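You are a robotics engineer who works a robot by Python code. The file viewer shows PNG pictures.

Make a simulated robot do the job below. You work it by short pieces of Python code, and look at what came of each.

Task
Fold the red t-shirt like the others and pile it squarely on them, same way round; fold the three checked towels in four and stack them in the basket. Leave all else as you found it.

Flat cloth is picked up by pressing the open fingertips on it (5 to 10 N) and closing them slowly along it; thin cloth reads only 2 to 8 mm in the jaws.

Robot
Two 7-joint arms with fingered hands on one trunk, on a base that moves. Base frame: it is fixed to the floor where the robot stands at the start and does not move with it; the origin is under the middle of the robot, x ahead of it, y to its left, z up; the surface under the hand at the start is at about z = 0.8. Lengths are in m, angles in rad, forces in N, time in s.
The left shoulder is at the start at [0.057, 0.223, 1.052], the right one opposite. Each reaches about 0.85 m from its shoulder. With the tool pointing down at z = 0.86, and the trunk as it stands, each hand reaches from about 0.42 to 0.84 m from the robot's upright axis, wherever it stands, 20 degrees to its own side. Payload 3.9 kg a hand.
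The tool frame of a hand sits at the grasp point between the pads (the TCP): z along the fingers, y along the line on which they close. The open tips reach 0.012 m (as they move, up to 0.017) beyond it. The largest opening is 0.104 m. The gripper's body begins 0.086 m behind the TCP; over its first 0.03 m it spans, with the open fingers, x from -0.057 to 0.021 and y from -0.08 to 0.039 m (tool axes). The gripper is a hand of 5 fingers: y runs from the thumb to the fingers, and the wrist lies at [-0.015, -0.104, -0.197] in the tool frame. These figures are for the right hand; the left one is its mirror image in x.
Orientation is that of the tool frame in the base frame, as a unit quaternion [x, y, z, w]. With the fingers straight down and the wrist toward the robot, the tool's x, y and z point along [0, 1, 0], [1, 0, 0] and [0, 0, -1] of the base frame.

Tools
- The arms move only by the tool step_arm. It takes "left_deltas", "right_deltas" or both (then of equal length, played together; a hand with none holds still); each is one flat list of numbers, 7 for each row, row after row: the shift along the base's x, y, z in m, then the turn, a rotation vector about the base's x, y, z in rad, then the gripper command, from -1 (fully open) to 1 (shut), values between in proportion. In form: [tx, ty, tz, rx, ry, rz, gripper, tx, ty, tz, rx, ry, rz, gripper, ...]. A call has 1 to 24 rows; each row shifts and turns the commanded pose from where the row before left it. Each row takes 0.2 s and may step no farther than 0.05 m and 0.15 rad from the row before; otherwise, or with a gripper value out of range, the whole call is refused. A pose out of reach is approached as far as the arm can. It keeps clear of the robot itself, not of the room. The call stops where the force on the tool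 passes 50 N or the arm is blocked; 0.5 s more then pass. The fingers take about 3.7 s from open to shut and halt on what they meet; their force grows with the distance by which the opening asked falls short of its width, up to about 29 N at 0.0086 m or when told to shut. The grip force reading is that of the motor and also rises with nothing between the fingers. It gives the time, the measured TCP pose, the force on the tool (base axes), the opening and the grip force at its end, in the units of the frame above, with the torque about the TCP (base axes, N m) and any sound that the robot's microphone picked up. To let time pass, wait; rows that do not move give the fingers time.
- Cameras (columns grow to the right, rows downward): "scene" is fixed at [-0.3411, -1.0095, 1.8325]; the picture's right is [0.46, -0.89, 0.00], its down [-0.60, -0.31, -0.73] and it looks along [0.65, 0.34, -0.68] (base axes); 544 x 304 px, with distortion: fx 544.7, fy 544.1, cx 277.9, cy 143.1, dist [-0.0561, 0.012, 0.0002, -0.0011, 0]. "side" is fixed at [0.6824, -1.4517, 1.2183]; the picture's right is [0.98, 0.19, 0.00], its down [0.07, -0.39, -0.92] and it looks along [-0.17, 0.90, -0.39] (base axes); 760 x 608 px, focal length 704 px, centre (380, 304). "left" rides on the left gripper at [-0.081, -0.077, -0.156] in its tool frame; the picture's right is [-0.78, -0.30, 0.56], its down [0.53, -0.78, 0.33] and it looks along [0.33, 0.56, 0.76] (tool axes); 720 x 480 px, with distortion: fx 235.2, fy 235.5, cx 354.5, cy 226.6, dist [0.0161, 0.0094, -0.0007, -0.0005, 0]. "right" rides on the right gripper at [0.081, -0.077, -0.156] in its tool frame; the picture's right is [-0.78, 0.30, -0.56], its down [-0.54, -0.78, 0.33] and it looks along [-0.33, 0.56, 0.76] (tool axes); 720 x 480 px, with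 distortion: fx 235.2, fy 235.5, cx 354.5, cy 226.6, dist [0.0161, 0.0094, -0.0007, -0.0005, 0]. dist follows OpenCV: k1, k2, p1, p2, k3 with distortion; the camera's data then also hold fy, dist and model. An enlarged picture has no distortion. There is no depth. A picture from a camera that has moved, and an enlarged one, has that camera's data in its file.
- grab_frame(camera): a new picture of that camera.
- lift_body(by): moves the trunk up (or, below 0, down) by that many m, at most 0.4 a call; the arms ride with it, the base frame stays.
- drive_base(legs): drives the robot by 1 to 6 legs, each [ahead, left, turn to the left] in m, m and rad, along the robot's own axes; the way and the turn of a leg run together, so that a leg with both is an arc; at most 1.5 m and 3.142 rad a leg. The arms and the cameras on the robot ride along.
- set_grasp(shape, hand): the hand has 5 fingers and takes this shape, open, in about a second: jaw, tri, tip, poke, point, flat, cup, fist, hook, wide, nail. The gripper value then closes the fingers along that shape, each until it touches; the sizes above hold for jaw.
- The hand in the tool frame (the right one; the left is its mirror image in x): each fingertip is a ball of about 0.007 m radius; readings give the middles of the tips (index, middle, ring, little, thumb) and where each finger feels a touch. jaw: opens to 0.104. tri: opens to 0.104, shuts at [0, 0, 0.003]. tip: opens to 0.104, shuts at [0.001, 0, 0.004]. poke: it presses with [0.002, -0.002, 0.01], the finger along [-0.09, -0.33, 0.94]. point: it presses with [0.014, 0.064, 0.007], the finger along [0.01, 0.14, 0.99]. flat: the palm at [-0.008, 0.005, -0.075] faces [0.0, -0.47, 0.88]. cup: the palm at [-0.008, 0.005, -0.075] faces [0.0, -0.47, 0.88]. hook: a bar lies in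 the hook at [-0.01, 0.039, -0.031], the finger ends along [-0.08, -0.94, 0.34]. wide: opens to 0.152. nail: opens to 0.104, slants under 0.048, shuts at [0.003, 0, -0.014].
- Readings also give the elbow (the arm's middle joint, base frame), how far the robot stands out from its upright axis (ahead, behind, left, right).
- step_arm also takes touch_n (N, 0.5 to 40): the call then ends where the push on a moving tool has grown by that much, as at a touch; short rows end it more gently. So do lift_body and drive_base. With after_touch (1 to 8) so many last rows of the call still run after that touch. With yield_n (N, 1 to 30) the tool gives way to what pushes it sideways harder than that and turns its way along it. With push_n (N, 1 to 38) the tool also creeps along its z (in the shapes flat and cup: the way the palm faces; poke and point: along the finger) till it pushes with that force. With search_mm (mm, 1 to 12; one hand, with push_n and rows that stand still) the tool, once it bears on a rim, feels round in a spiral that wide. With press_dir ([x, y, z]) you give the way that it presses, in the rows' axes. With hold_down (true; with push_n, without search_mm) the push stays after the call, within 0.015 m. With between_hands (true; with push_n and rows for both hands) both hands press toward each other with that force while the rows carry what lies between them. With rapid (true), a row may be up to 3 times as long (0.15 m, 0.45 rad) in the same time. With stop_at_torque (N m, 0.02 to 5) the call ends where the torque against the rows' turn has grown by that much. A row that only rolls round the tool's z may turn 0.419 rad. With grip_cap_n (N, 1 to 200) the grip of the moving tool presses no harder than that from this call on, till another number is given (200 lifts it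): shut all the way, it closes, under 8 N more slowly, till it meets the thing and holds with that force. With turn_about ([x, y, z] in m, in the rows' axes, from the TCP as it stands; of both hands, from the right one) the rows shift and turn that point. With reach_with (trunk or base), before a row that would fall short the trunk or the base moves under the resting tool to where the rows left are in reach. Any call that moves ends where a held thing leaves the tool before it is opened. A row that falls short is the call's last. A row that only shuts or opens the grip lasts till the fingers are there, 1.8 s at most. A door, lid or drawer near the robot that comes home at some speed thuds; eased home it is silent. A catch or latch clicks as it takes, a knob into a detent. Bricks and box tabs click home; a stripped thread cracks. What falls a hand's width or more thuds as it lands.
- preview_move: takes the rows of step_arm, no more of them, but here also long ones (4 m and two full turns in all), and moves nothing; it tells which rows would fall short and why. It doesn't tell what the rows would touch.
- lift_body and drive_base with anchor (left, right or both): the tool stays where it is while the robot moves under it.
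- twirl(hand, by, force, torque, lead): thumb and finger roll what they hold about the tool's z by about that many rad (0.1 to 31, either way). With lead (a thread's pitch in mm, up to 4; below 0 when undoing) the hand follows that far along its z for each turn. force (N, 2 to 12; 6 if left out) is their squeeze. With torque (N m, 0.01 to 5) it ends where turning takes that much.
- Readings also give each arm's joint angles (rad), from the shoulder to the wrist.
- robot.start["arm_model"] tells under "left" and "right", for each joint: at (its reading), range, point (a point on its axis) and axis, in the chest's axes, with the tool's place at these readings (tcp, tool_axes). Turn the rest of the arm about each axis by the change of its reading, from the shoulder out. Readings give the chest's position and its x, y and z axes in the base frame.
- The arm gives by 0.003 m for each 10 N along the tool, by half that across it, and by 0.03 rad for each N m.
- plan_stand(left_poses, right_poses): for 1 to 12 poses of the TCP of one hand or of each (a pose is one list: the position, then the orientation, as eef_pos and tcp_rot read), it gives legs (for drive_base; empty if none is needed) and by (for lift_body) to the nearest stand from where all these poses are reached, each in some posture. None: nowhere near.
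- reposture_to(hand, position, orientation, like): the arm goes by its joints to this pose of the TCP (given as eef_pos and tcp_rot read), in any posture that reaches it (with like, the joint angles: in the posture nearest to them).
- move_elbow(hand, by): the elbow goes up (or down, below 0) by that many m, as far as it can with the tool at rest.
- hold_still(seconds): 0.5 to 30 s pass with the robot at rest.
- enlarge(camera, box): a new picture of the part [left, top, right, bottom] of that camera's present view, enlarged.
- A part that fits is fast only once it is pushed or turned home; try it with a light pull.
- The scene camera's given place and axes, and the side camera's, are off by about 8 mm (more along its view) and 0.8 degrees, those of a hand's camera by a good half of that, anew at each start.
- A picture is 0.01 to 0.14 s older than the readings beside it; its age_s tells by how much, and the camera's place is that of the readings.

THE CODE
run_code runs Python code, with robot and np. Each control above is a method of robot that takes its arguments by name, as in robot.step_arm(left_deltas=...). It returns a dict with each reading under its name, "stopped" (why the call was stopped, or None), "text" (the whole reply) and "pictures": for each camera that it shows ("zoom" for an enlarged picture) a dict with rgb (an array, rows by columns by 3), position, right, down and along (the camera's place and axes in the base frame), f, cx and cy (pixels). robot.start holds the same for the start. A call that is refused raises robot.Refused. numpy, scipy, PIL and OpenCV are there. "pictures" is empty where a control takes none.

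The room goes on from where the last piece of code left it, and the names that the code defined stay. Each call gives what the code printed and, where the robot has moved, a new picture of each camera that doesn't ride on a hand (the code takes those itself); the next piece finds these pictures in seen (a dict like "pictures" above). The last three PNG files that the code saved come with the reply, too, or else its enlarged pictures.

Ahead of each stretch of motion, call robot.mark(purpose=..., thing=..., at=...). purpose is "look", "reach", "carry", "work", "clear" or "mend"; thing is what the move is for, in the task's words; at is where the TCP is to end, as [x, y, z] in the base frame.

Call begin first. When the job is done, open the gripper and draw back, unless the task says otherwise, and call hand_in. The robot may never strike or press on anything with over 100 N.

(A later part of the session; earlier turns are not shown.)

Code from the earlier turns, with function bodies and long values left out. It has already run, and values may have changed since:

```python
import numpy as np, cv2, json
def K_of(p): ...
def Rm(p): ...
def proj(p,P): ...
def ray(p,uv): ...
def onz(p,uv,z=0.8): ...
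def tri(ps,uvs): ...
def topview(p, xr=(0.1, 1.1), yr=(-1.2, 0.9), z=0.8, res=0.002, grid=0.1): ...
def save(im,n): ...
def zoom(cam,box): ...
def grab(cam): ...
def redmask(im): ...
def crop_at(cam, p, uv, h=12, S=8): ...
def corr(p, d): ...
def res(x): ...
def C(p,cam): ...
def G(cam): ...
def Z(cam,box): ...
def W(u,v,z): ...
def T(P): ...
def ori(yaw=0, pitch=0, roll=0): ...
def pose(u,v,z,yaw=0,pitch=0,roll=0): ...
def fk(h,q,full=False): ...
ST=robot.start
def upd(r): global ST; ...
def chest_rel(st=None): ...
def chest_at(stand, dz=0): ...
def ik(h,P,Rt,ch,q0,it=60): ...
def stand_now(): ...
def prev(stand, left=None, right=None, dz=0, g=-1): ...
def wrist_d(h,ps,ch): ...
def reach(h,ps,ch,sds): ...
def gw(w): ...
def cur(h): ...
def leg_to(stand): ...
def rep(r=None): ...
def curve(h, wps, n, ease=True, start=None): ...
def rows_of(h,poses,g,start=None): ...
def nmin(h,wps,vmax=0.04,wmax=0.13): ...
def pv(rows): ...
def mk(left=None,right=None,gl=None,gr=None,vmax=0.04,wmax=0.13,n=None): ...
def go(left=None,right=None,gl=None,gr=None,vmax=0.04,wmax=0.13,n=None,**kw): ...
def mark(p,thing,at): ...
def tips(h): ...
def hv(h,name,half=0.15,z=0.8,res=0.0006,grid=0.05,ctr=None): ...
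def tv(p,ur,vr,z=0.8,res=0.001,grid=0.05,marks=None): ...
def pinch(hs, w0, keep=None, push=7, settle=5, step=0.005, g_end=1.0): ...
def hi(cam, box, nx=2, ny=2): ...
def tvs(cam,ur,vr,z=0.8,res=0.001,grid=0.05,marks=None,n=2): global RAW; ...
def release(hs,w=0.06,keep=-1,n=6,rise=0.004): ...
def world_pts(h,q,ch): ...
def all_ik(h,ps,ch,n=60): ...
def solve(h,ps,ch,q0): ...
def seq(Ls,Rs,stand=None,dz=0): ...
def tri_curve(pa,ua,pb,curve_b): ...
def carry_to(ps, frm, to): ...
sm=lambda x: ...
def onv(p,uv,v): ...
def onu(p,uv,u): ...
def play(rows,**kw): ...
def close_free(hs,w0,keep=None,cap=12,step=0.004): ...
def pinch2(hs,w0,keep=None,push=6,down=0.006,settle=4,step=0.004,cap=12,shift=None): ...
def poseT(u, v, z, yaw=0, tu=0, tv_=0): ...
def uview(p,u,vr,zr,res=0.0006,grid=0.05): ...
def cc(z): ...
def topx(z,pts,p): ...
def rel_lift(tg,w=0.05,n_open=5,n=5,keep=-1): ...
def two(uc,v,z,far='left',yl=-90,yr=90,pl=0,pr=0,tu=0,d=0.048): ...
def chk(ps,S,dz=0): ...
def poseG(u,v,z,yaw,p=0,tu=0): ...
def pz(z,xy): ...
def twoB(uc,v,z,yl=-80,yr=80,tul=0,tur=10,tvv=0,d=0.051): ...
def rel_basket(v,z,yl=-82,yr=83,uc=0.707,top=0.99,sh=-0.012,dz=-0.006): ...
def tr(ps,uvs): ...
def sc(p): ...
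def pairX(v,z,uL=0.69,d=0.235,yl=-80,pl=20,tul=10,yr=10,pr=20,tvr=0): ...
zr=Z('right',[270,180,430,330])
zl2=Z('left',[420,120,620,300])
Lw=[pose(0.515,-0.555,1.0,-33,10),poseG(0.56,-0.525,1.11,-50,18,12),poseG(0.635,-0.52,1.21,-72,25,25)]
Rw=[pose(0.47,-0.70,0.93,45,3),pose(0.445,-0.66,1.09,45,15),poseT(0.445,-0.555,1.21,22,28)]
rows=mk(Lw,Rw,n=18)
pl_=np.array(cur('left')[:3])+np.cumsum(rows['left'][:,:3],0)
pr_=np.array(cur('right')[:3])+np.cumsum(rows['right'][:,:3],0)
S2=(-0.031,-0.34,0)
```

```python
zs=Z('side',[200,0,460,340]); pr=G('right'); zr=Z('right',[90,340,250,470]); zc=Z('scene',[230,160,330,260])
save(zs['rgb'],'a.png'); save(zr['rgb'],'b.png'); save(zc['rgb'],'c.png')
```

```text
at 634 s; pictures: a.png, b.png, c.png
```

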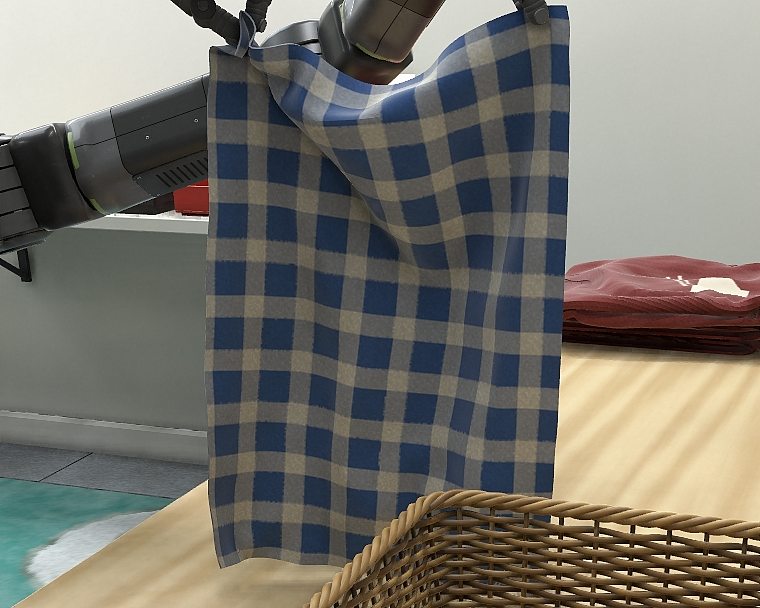

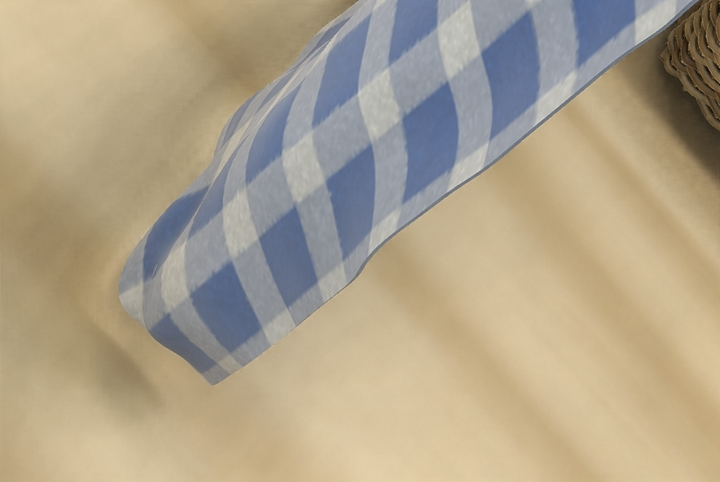

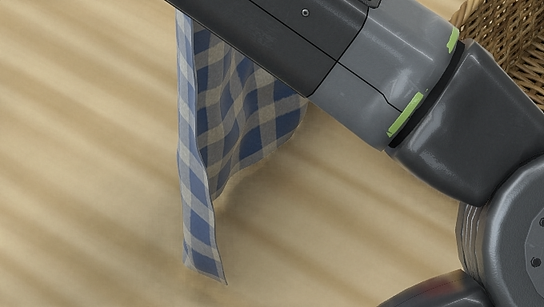

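```python
print(tr([zs,zr,zc],[(220,569),(213,385),(227,285)]))
S2=(0.0,-0.34,0)
for yr in (15,30):
  for pl in (25,15):
    path=[(poseG(0.675,-0.30,1.12,-72,25,22),poseT(0.47,-0.31,1.12,22,25)),(poseG(0.675,-0.20,0.97,-78,pl,15),poseT(0.467,-0.20,0.97,yr,12)),(poseG(0.672,-0.10,0.83,-80,pl,8),poseT(0.463,-0.10,0.825,yr,0))]
    print(yr,pl,chk(path,S2))
```

```text
(array([ 0.4106, -0.5879,  0.8265]), array([1.2, 4.7, 1.7]))
15 25 []
15 15 []
30 25 []
30 15 []
at 634 s; pictures: scene, side
```

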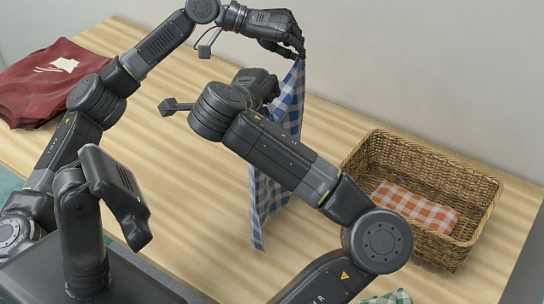

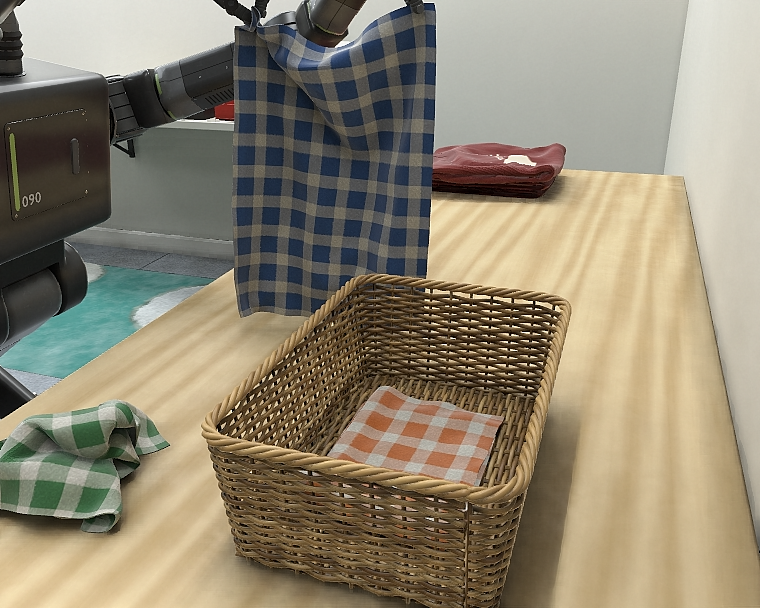

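```python
L=poseG(0.648,-0.497,1.125,-72,25,22); R=poseT(0.440,-0.503,1.122,20,22)
mark('work','blue checked towel',W(0.675,-0.09,0.83))
go(left=[poseG(0.644,-0.512,1.18,-72,25,24),L],right=[poseT(0.441,-0.53,1.177,21,26),R],n=8); rep()
upd(robot.drive_base(legs=[leg_to((0.0,-0.34,0))])); rep()
save(Z('side',[150,30,510,400])['rgb'],'a.png'); save(np.hstack([G('left')['rgb'],G('right')['rgb']]),'b.png')
```

```text
t 636.6 stopped: None | stand [-0.031 -0.541  0.021] chest z 1.0596
  left [ 0.6479 -0.4976  1.1254] ypr [-83.2  29.8  24.1] F [0.8 0.7 0.7] open 0.0106 grip 11.0 elbow [ 0.32 -0.19  1.1 ] q [ 1.86  0.46 -1.13  1.08  2.   -0.95 -0.92]
  right [ 0.4394 -0.5026  1.1215] ypr [21.4 20.5 -8. ] F [ 0.2 -0.4 -0.3] open 0.0132 grip 10.7 elbow [ 0.33 -0.83  1.17] q [ 2.09  0.28 -1.18  1.93  1.05 -1.72  1.15]
t 638.9 stopped: None | stand [ 0.002 -0.336  0.079] chest z 1.0595
  left [ 0.6779 -0.289   1.1254] ypr [-83.   29.8  23.9] F [0.7 0.8 0.5] open 0.0106 grip 11.4 elbow [0.35 0.02 1.1 ] q [ 1.86  0.46 -1.13  1.08  2.   -0.95 -0.92]
  right [ 0.4696 -0.2946  1.1212] ypr [21.6 20.5 -8.2] F [ 0.  -0.3 -0.3] open 0.0132 grip 11.1 elbow [ 0.36 -0.63  1.17] q [ 2.09  0.28 -1.18  1.93  1.05 -1.72  1.15]
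at 640 s; pictures: scene, side, a.png, b.png
```

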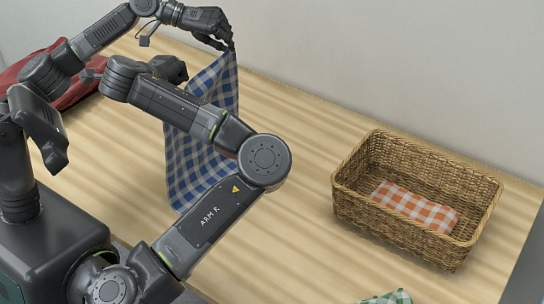

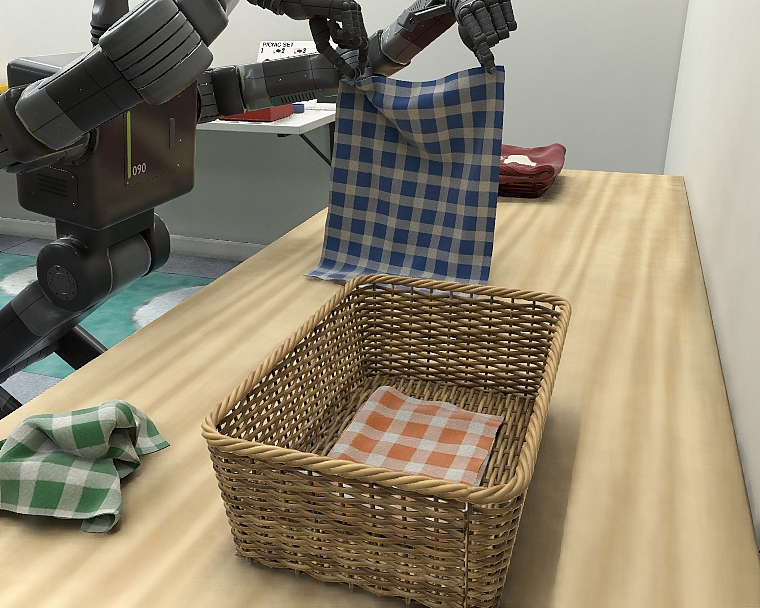

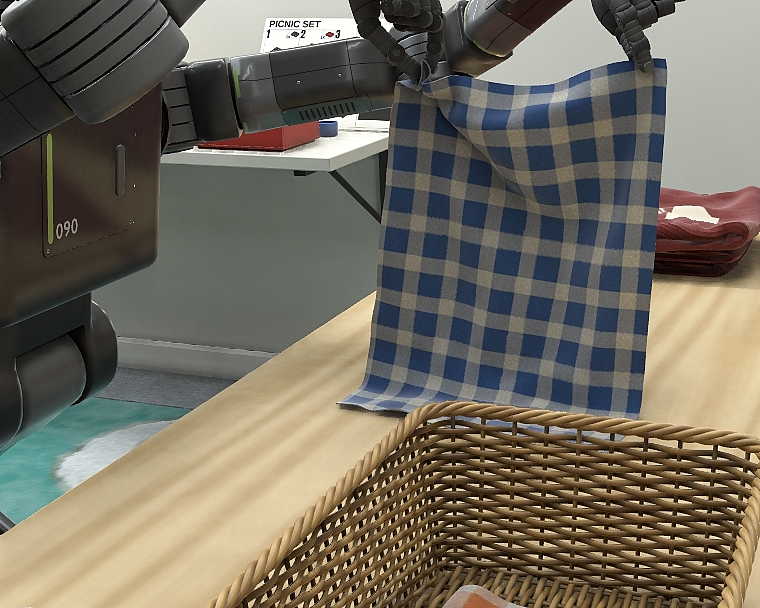

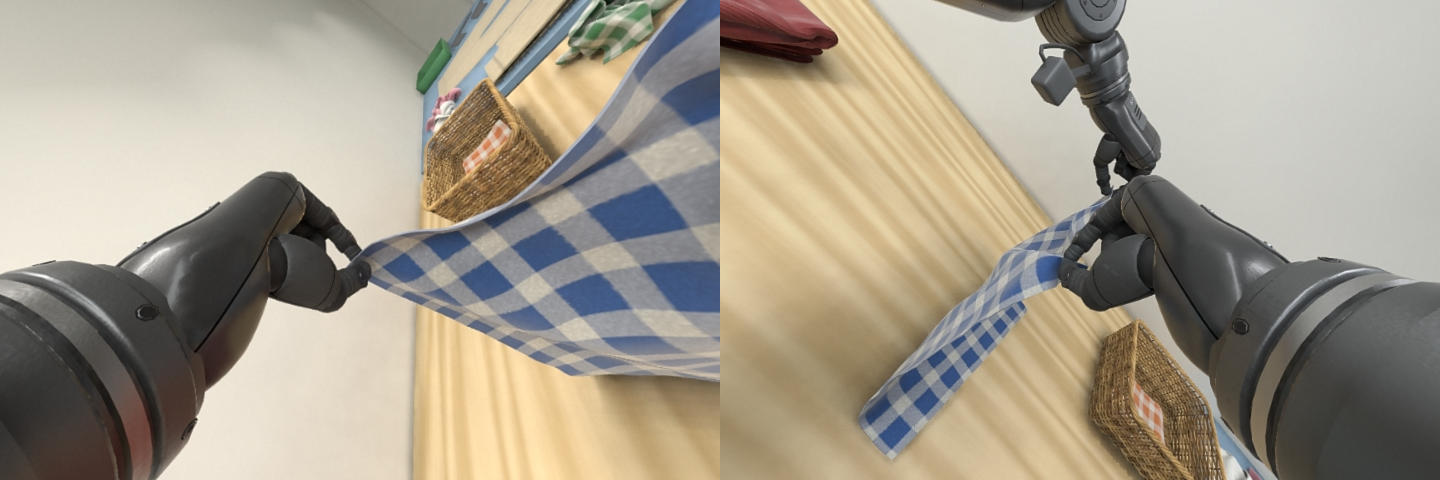

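```python
print(T(onz(G('right'),(172,459),0.803)))
Lw=[poseG(0.678,-0.205,1.02,-76,25,17),poseG(0.676,-0.125,0.915,-80,25,10),poseG(0.675,-0.068,0.835,-82,25,8)]
Rw=[poseT(0.468,-0.208,1.02,18,14),poseT(0.464,-0.127,0.915,14,5),poseT(0.463,-0.070,0.84,10,0)]
rows=mk(Lw,Rw,n=16); s=pv(rows); print(s)
if not s:
    play(rows); rep()
    save(tvs('scene',(0.36,0.76),(-0.52,0.02),0.803,0.0007),'a.png'); save(Z('side',[280,150,540,310])['rgb'],'c.png'); save(np.hstack([Z('left',[250,150,520,360])['rgb'],Z('right',[220,150,490,360])['rgb']]),'b.png')
```

```text
[[ 0.39698086 -0.35916891  0.803     ]]
[]
t 646.1 stopped: None | stand [ 0.002 -0.336  0.079] chest z 1.0598
  left [ 0.674  -0.0692  0.8347] ypr [-85.7  25.5   8.9] F [0.9 1.4 0.5] open 0.0102 grip 10.9 elbow [0.36 0.01 0.99] q [ 1.48  0.39 -0.33  0.25  1.51 -1.64 -1.78]
  right [ 0.4626 -0.0718  0.8407] ypr [10.2  0.4  0.1] F [ 0.1 -0.4 -0.1] open 0.0132 grip 11.3 elbow [ 0.35 -0.41  1.05] q [ 1.72 -0.39 -1.61  1.22  0.92 -1.46  1.49]
at 646 s; pictures: scene, side, a.png, c.png, b.png
```

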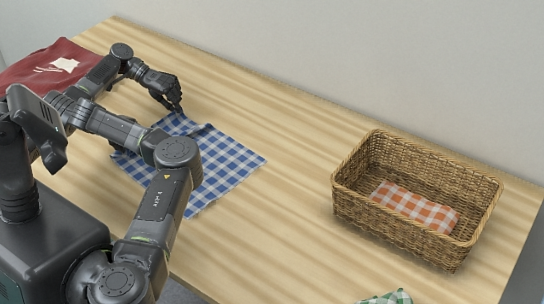

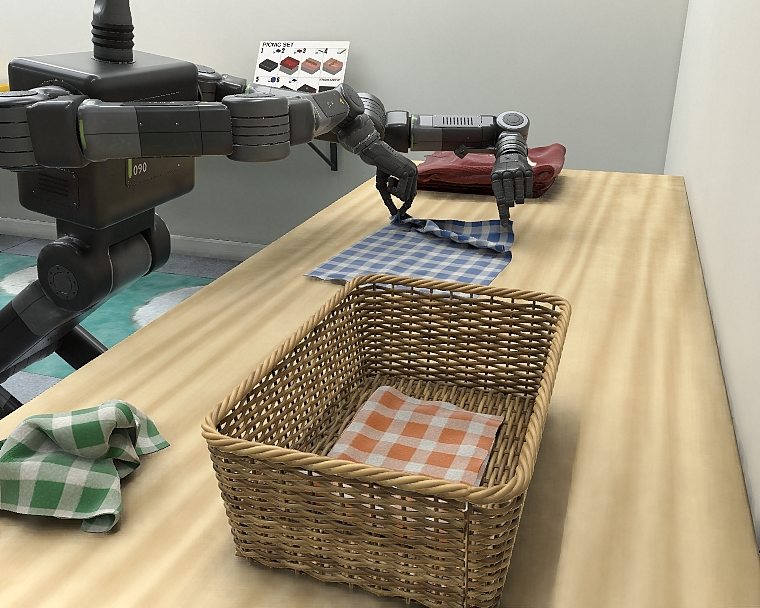

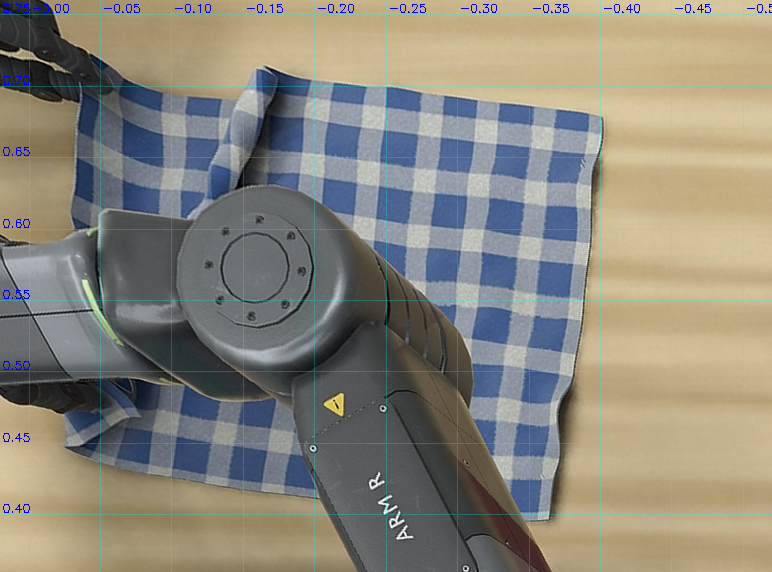

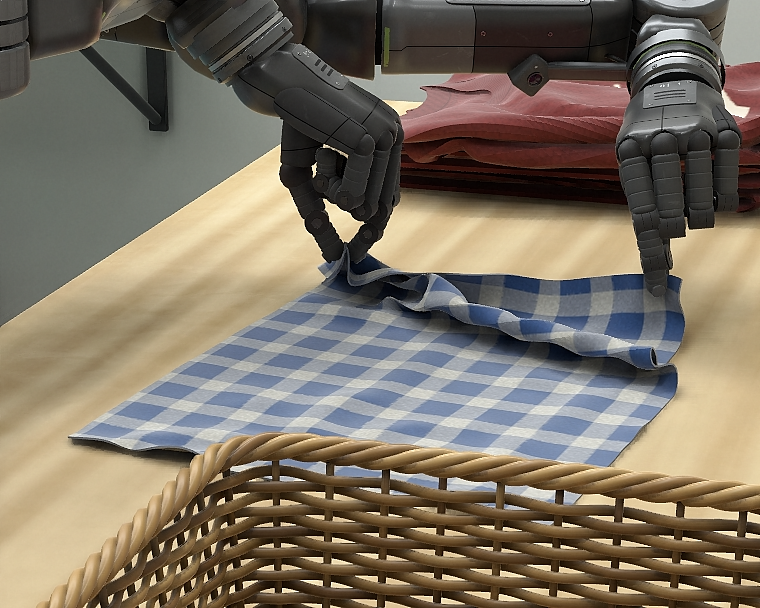

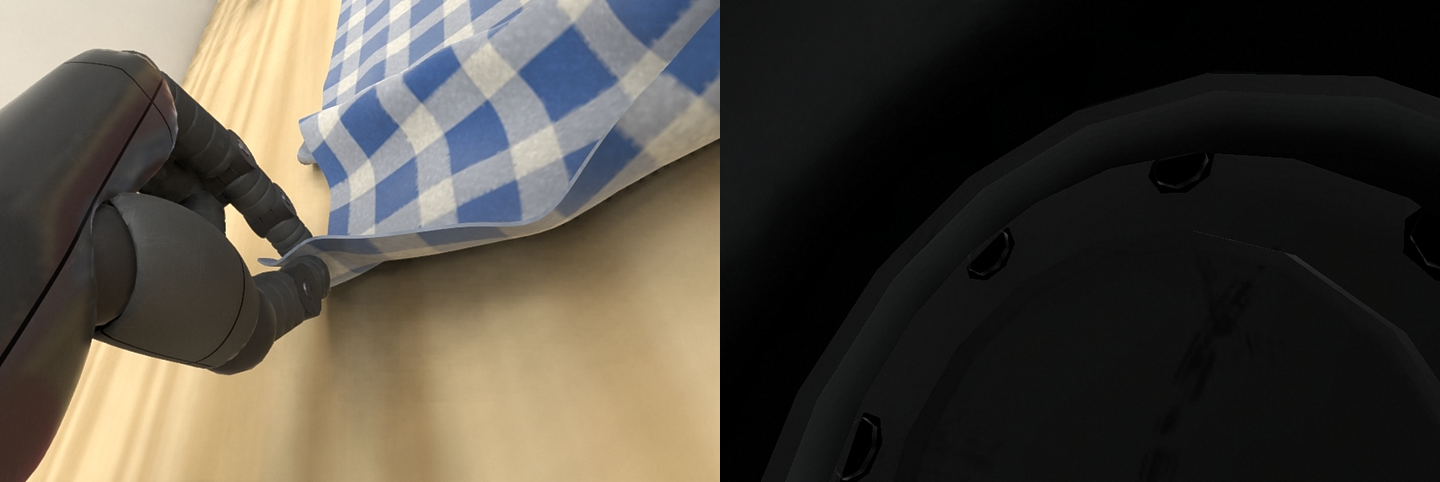

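```python
mark('work','blue checked towel',W(0.68,0.04,0.835))
upd(robot.drive_base(legs=[leg_to((0.008,-0.226,0))])); rep()
save(tvs('scene',(0.36,0.76),(-0.44,0.10),0.803,0.0007),'a.png'); save(Z('side',[300,140,560,300])['rgb'],'c.png'); save(Z('left',[250,130,520,360])['rgb'],'b.png')
```

```text
t 648.1 stopped: None | stand [ 0.01  -0.223  0.652] chest z 1.0598
  left [0.6802 0.0444 0.8351] ypr [-85.7  25.5   8.9] F [0.8 0.8 0.6] open 0.0102 grip 10.8 elbow [0.36 0.12 0.99] q [ 1.48  0.39 -0.33  0.24  1.51 -1.64 -1.78]
  right [0.4689 0.0417 0.8406] ypr [ 9.7 -0.2  0. ] F [-0.  -0.4  0. ] open 0.0129 grip 11.0 elbow [ 0.36 -0.3   1.05] q [ 1.72 -0.4  -1.61  1.2   0.93 -1.46  1.48]
at 648 s; pictures: scene, side, a.png, c.png, b.png
```

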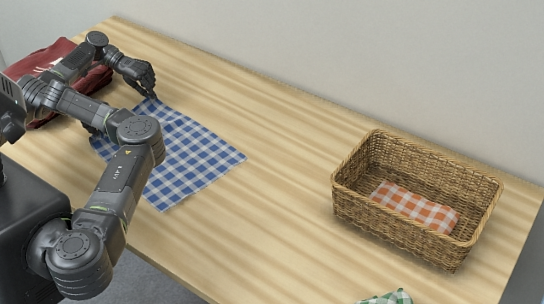

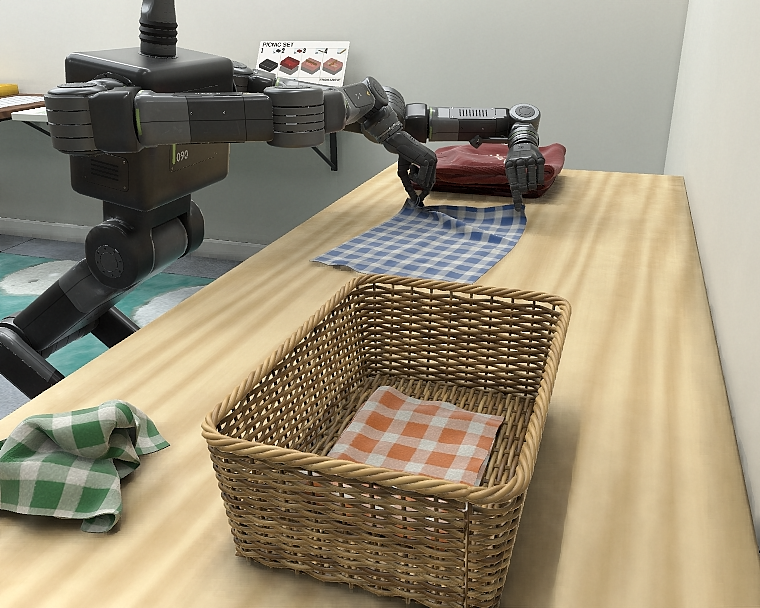

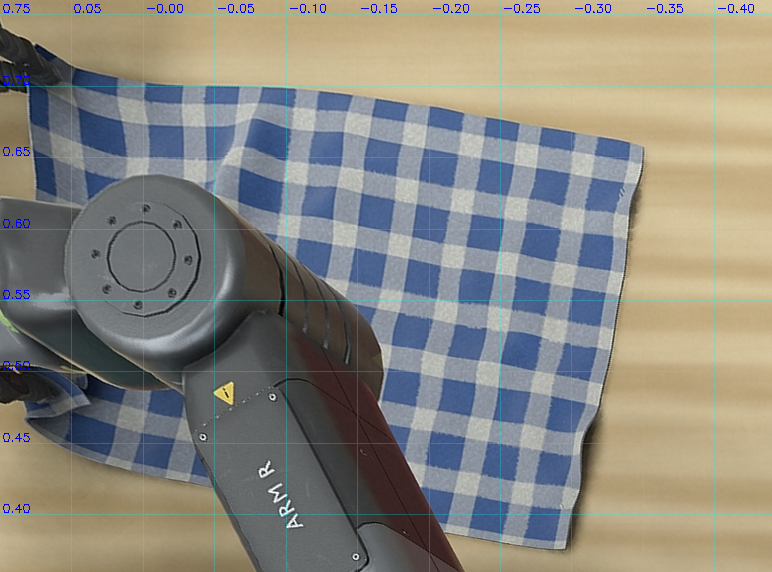

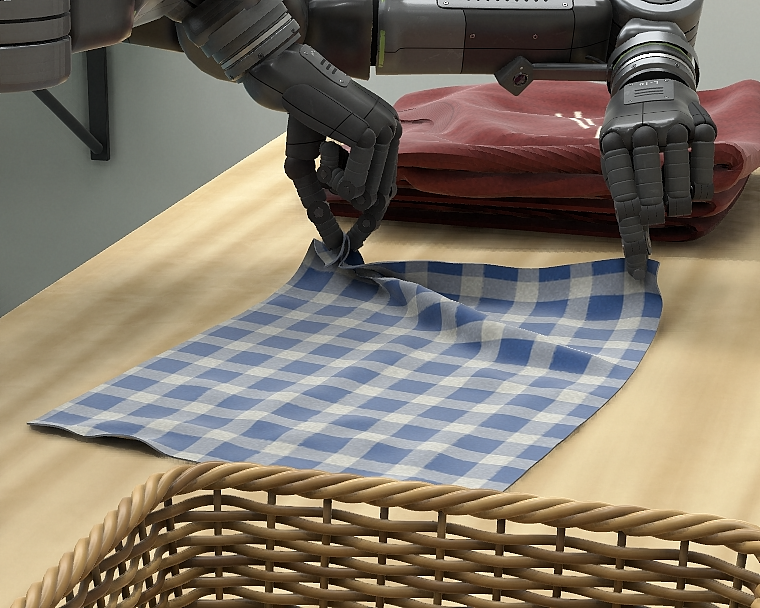

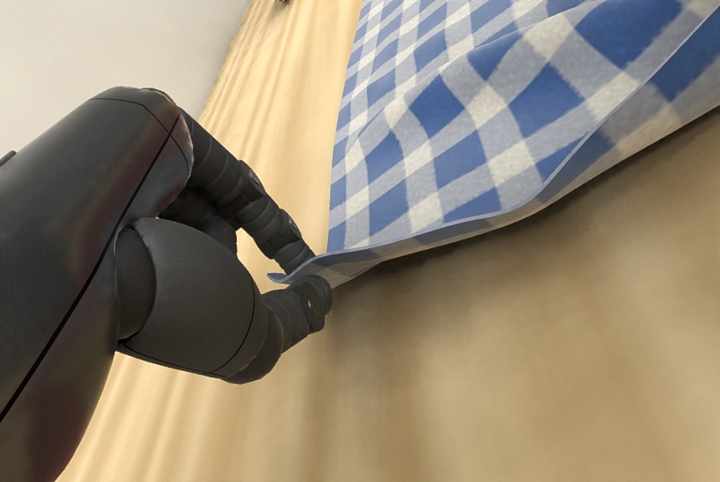

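```python
save(Z('side',[385,180,475,240])['rgb'],'a.png'); save(cv2.resize(Z('scene',[70,110,130,165])['rgb'],None,fx=1.5,fy=1.5),'b.png'); save(np.hstack([G('left')['rgb'],G('right')['rgb']]),'c.png')
```

```text
at 648 s; pictures: a.png, b.png, c.png
```

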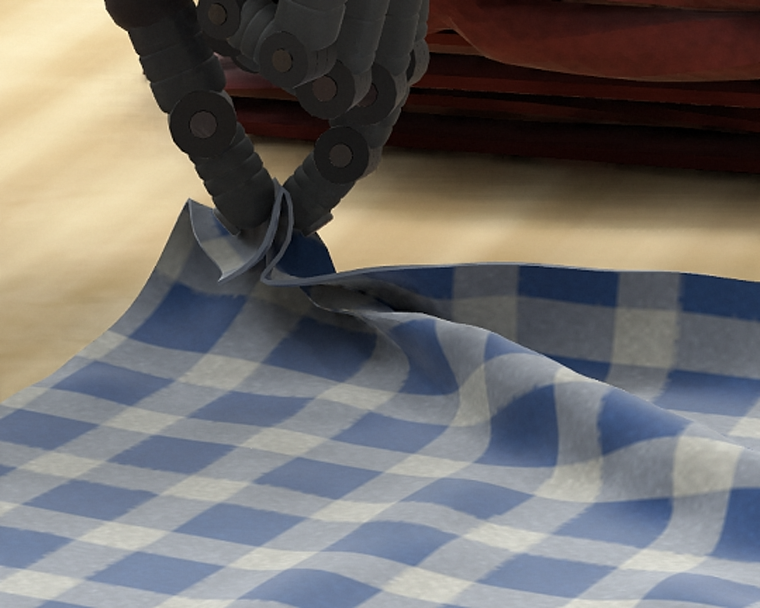

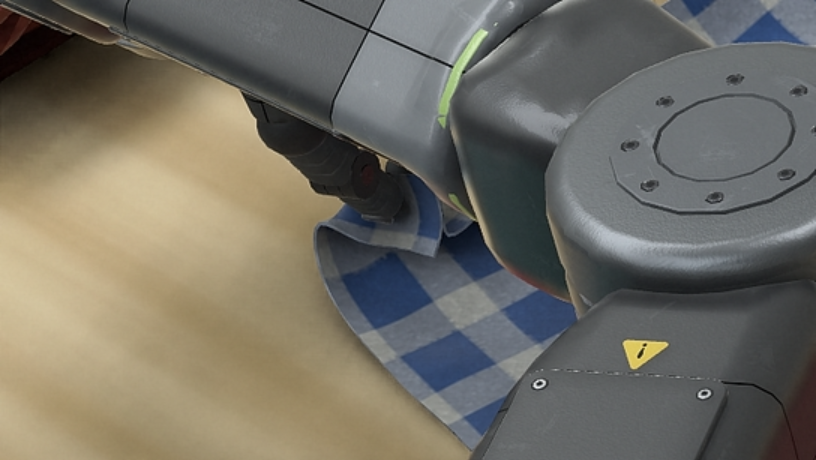

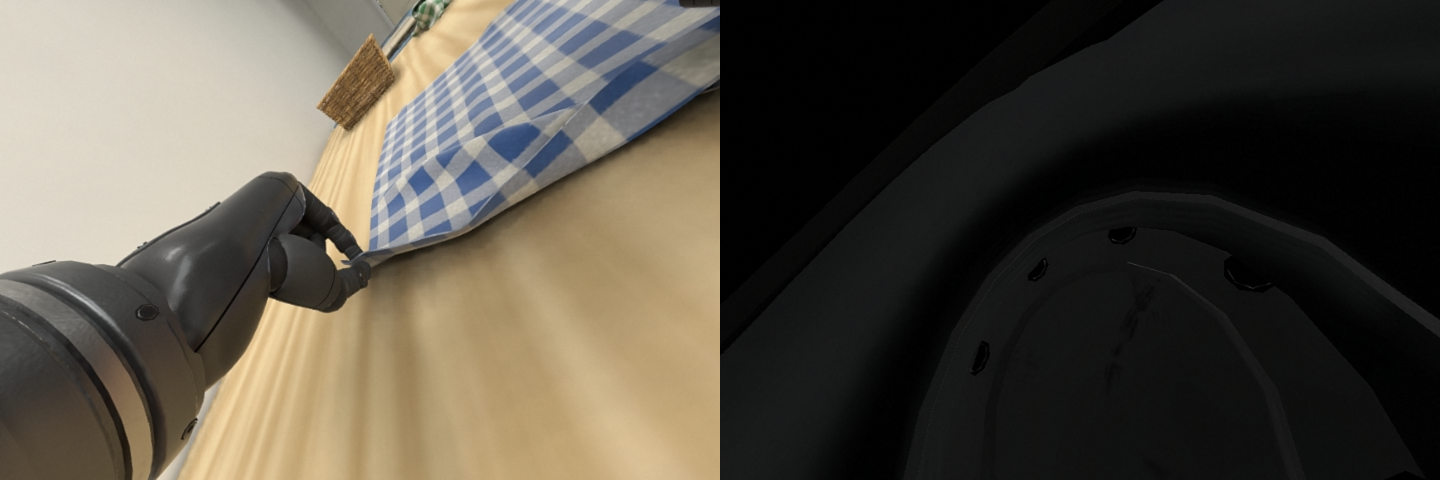

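```python
mark('clear','blue checked towel',W(0.56,0.07,0.92))
L=poseG(0.678,0.052,0.838,-82,25,9); R=poseT(0.455,0.058,0.853,12,0)
rows=mk([L],[R],gw(0.04),gw(0.045),n=7); print(pv(rows))
play(rows); rep()
save(Z('side',[365,170,555,260])['rgb'],'a.png'); save(cv2.resize(Z('scene',[70,90,190,165])['rgb'],None,fx=1.5,fy=1.5),'b.png')
```

```text
[('right hand would fall short', 'row 3, 4, 5, 6 (row 3: joint 2 at its end (1 is at the shoulder); short by 0.004 m and 0.0 rad; no clear posture reaches the last pose from here; it does with the base 0.071 m ahead and 0.071 to the left; it does with the tool turned by [0.175, 0.192, 0.0] rad about the base axes; with reach_with the robot looks for a place from which the rows are in reach)')]
!! off target {'left': 0.004583386152951941, 'right': 0.021300527616786233}
time: 649.2
left_eef_pos: [0.6793, -0.0482, 0.8362]
left_tcp_rot: [0.971, -0.017, 0.073, 0.225]
left_ft_force: [0.8, 0.6, 1.0]
left_ft_torque: [0.08, 0.05, -0.12]
left_opening: 0.0393
left_grip_force: 0.1
left_shape: tip
left_fingertips: [[0.0001, 0.0273, 0.0039], [0.0081, -0.0041, -0.0474], [0.0247, -0.007, -0.0565], [0.036, -0.0064, -0.0628], [0.0001, -0.0284, 0.0035]]
left_joint angles: [1.459, 0.4, -0.321, 0.276, 1.518, -1.646, -1.78]
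left_elbow: [0.374, 0.074, 0.99]
right_eef_pos: [0.4686, -0.0227, 0.8431]
right_tcp_rot: [0.697, 0.717, -0.001, -0.001]
right_ft_force: [-0.1, -0.3, 0.1]
right_ft_torque: [0.04, -0.02, 0.02]
right_opening: 0.0449
right_grip_force: 0.0
right_shape: tip
right_fingertips: [[-0.0001, 0.0287, 0.0035], [-0.0075, -0.0039, -0.0476], [-0.025, -0.0057, -0.0573], [-0.0378, -0.0079, -0.0628], [-0.0006, -0.0313, 0.0022]]
right_joint angles: [1.728, -0.407, -1.602, 1.201, 0.932, -1.468, 1.485]
right_elbow: [0.311, -0.341, 1.052]
right hand out of reach, approached as far as the arm can: row 3 (row 3: joint 2 at its end (1 is at the shoulder); short by 0.004 m and 0.0 rad)
left joints allow a turn about the tool's z of: [0.0, -2.269]
right joints allow a turn about the tool's z of: [0.0, -1.745]
trunk travel left (down, up): [-0.178, 0.213]
robot x, y, heading: [-0.0211, -0.2227, -0.13]
stands out: [0.72, 0.42, 0.5, 0.29]
chest position: [-0.0044, -0.2188, 1.0598]
chest axes: [[0.9768, -0.1368, -0.1651], [0.1383, 0.9904, -0.0024], [0.1638, -0.0205, 0.9863]]
!! right hand out of reach, approached as far as the arm can row 3 (row 3: joint 2 at its end (1 is at the shoulder); short by 0.004 m and 0.0 rad)
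t 649.2 stopped: None | stand [ 0.01  -0.223  0.652] chest z 1.0598
  left [0.6793 0.048  0.8362] ypr [-86.1  25.8   9.6] F [0.7 0.7 1. ] open 0.0393 grip 0.1 elbow [0.36 0.13 0.99] q [ 1.46  0.4  -0.32  0.28  1.52 -1.65 -1.78]
  right [0.4671 0.0436 0.8431] ypr [ 9.7 -0.2  0. ] F [-0.1 -0.3  0.1] open 0.0449 grip 0.0 elbow [ 0.36 -0.29  1.05] q [ 1.73 -0.41 -1.6   1.2   0.93 -1.47  1.48]
at 650 s; pictures: scene, side, a.png, b.png
```

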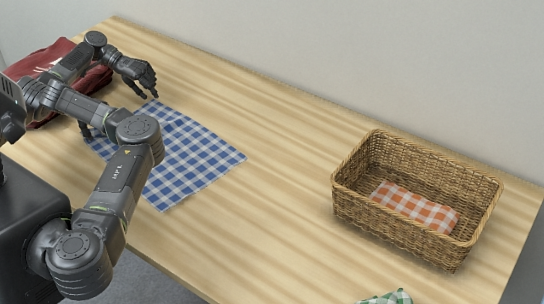

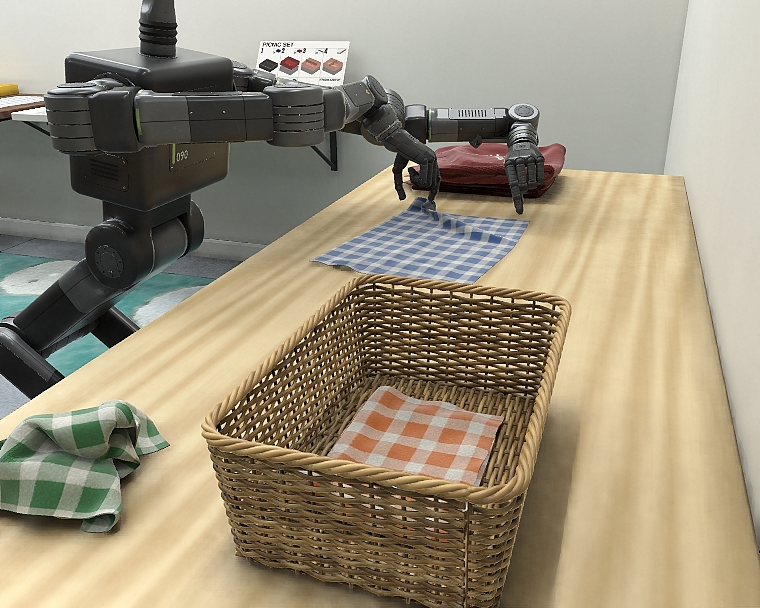

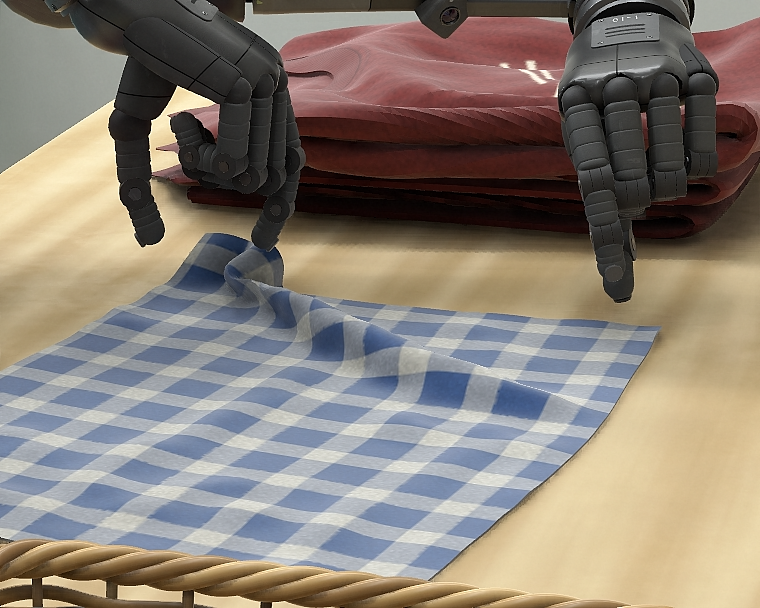

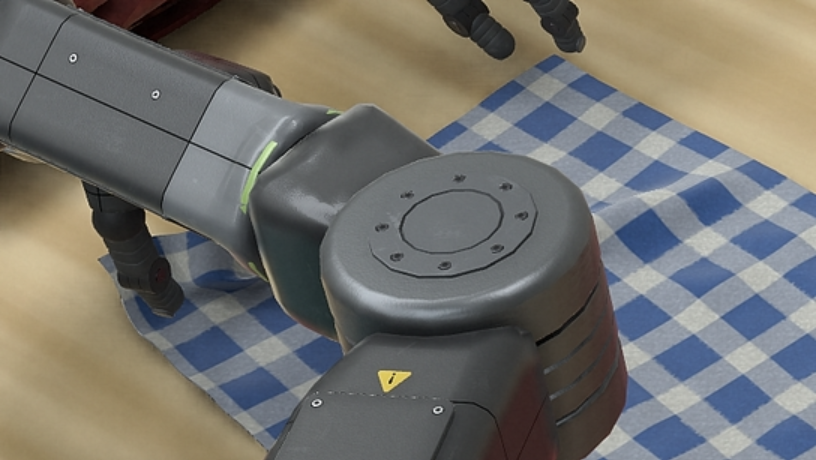

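```python
Lw=[poseG(0.665,0.052,0.87,-82,20,9),poseG(0.58,0.06,0.90,-85,10,8),poseT(0.47,0.055,0.89,-90,8)]
Rw=[poseT(0.467,0.015,0.875,14,2),poseT(0.44,-0.14,0.91,48,6),poseT(0.40,-0.27,0.88,78,8)]
mark('reach','blue checked towel',W(0.45,0.05,0.815))
go(left=Lw,right=Rw,gl=gw(0.036),gr=gw(0.036),n=16); rep()
save(tvs('scene',(0.33,0.76),(-0.42,0.14),0.803,0.0007),'a.png'); hv('left','b.png',half=0.1,z=0.805,res=0.0004); hv('right','c.png',half=0.1,z=0.803,res=0.0004)
```

```text
t 653.3 stopped: None | stand [ 0.01  -0.223  0.652] chest z 1.06
  left [0.4682 0.0542 0.8905] ypr [-89.8  -0.1   8. ] F [0.8 0.8 0.4] open 0.036 grip 0.0 elbow [0.22 0.26 0.92] q [ 0.96  0.92 -0.35  1.81  1.7  -1.71 -0.94]
  right [ 0.3998 -0.2704  0.8805] ypr [78.4  1.6 -7.8] F [ 0.2 -0.4  0. ] open 0.035 grip 0.0 elbow [ 0.3  -0.67  1.05] q [ 1.7   0.83 -1.45  2.25  1.44 -0.99  0.05]
at 653 s; pictures: scene, side, a.png, b.png, c.png
```

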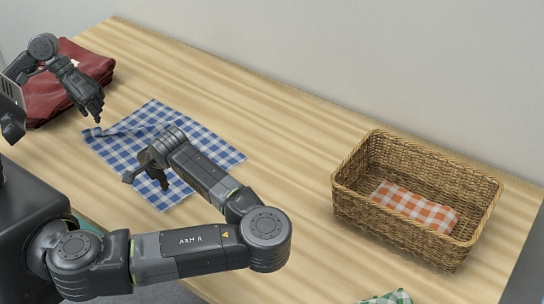

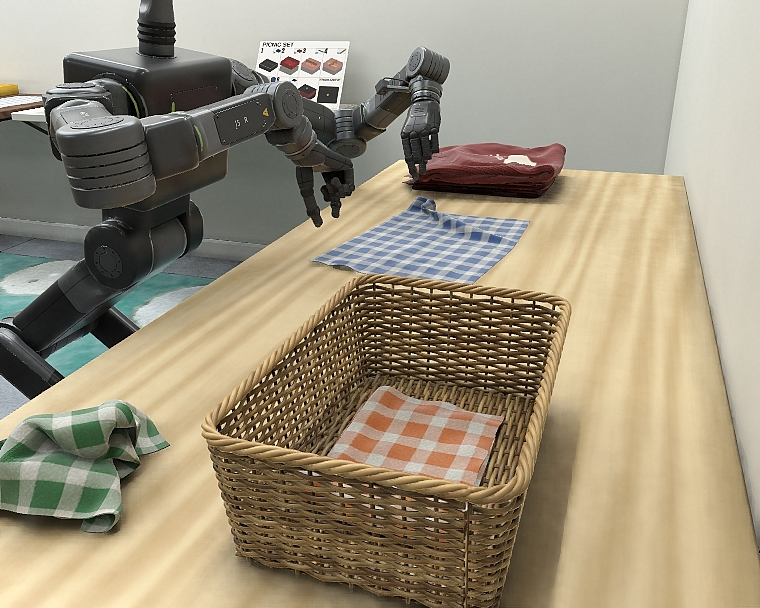

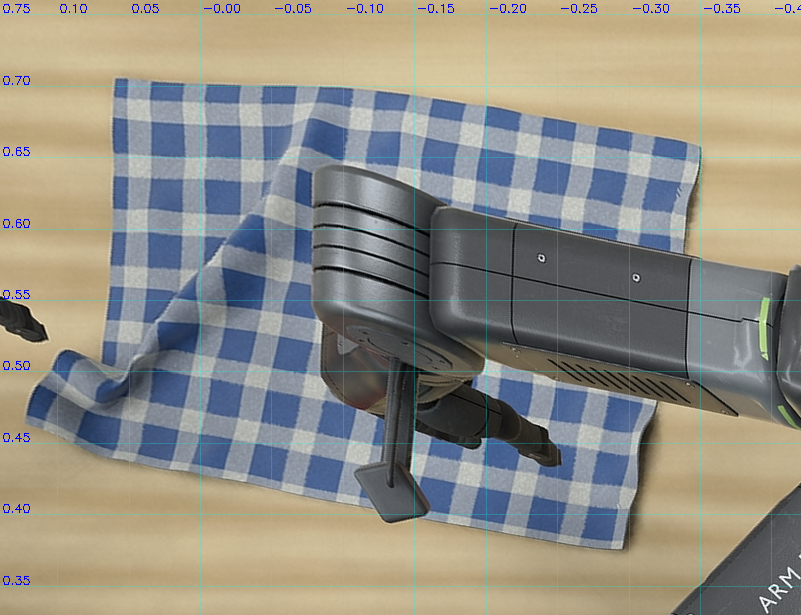

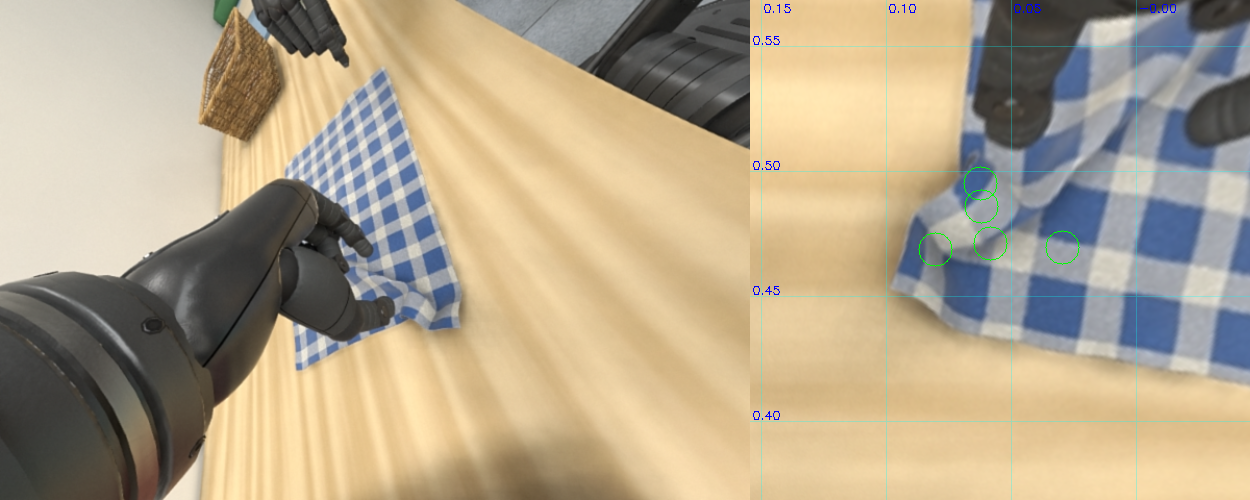

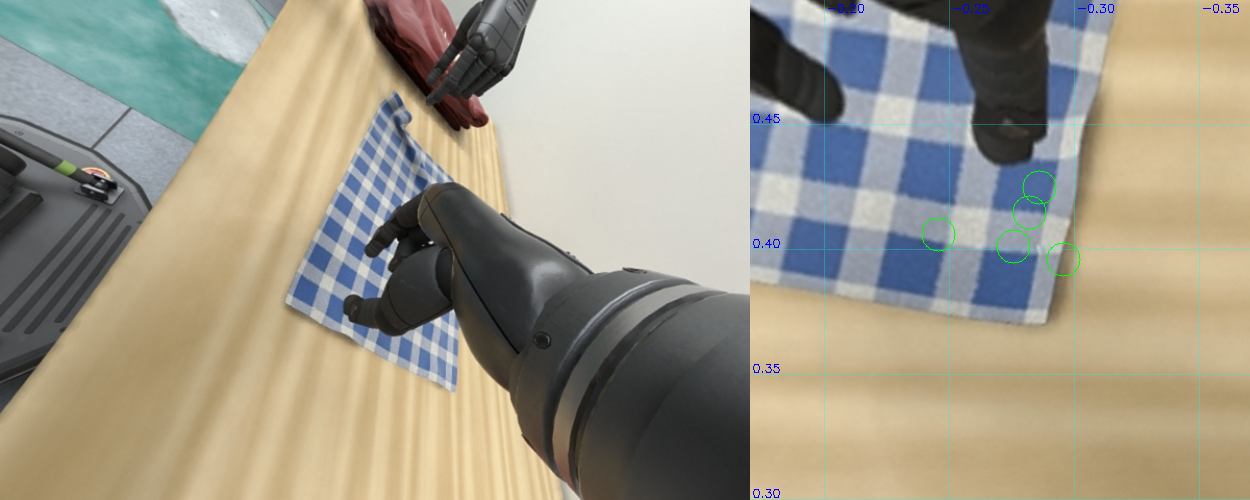

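```python
pl=G('left'); pr=G('right')
zl=Z('left',[260,310,360,380]); zr=Z('right',[390,310,480,390])
save(np.hstack([tv(zl,(0.65,0.74),(-0.01,0.09),0.803,0.0002,0.02),tv(zr,(0.61,0.70),(-0.38,-0.28),0.803,0.0002,0.02)]),'a.png')
for tu in (0,10,20):
    L=poseT(0.690,0.028,0.812,-91,tu); R=poseT(0.648,-0.315,0.812,80,0)
    rows=mk([poseT(0.62,0.04,0.88,-90,tu),L],[poseT(0.56,-0.30,0.88,80,4),R]); print(tu,pv(rows))
```

```text
0 [('left hand would fall short', 'row 8, 9 (row 8: the arm is stretched; short by 0.027 m and 0.0 rad; the last pose is in reach with the trunk moved by -0.1 m; with reach_with the robot looks for a place from which the rows are in reach)')]
10 []
20 []
at 653 s; pictures: scene, side, a.png
```

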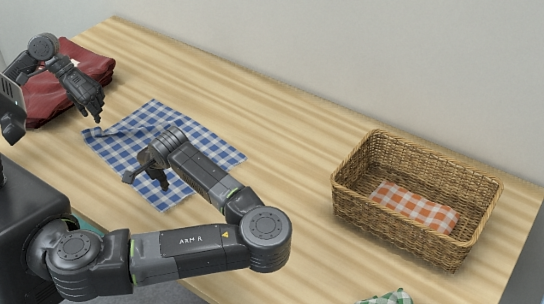

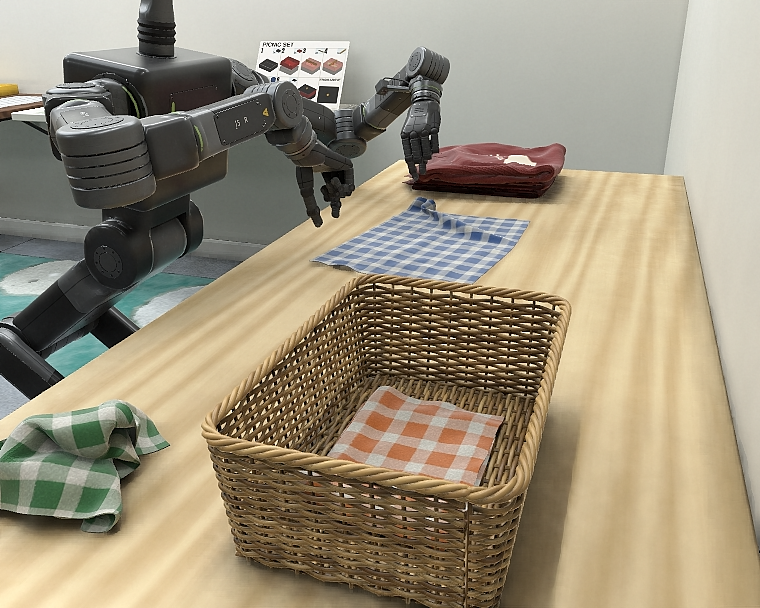

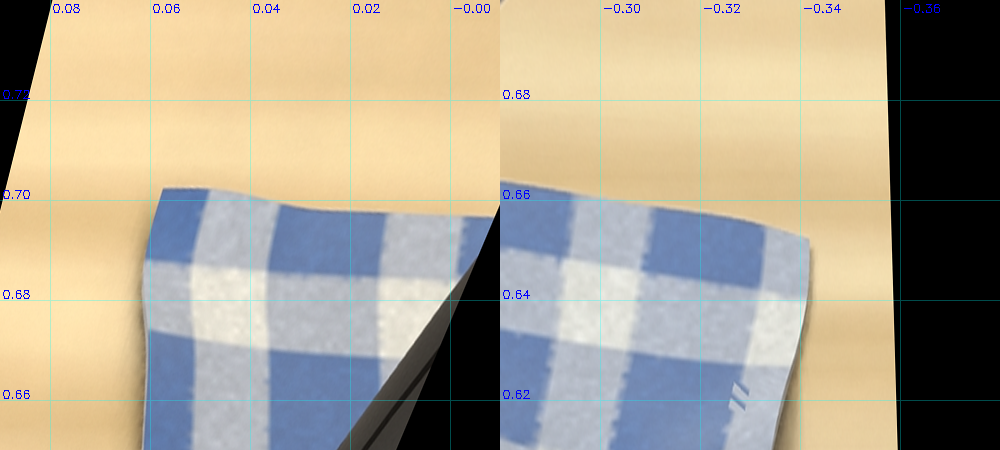

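```python
L=poseT(0.684,0.026,0.823,-92,14); R=poseT(0.644,-0.309,0.823,80,8)
mark('reach','blue checked towel',poseT(0.684,0.026,0.812,-92,14))
go(left=[poseT(0.61,0.04,0.88,-91,12),L],right=[poseT(0.56,-0.30,0.88,80,8),R],n=11); rep()
def chk_pinch(name='a.png',hs=('left','right'),z=0.803,half=0.05):
    out=[]
    for h in hs:
        q=Z(h,[280,170,460,350] if h=='left' else [260,170,440,350]); c=T(ST[h+'_eef_pos']); H=q['rgb'].shape[0]
        t=tv(q,(c[0]-half,c[0]+half),(c[1]-half,c[1]+half),z,2*half/H,0.02,marks=tips(h)[[0,4]])[:H]
        out.append(np.hstack([q['rgb'],t[:,:H]]))
    save(np.vstack(out),name)
chk_pinch()
```

```text
t 656.1 stopped: None | stand [ 0.01  -0.223  0.652] chest z 1.0607
  left [0.6841 0.0257 0.8231] ypr [-91.9  -0.3  13.9] F [0.5 0.8 0.8] open 0.036 grip 0.2 elbow [0.35 0.13 0.97] q [ 1.39  0.42 -0.61  0.72  1.37 -1.56 -1.58]
  right [ 0.6436 -0.3093  0.8227] ypr [80.2  1.5 -7.9] F [-0.  -0.4 -0.2] open 0.035 grip 0.1 elbow [ 0.36 -0.58  1.01] q [ 1.58  0.5  -1.4   1.17  1.81 -1.04 -0.9 ]
at 656 s; pictures: scene, side, a.png
```

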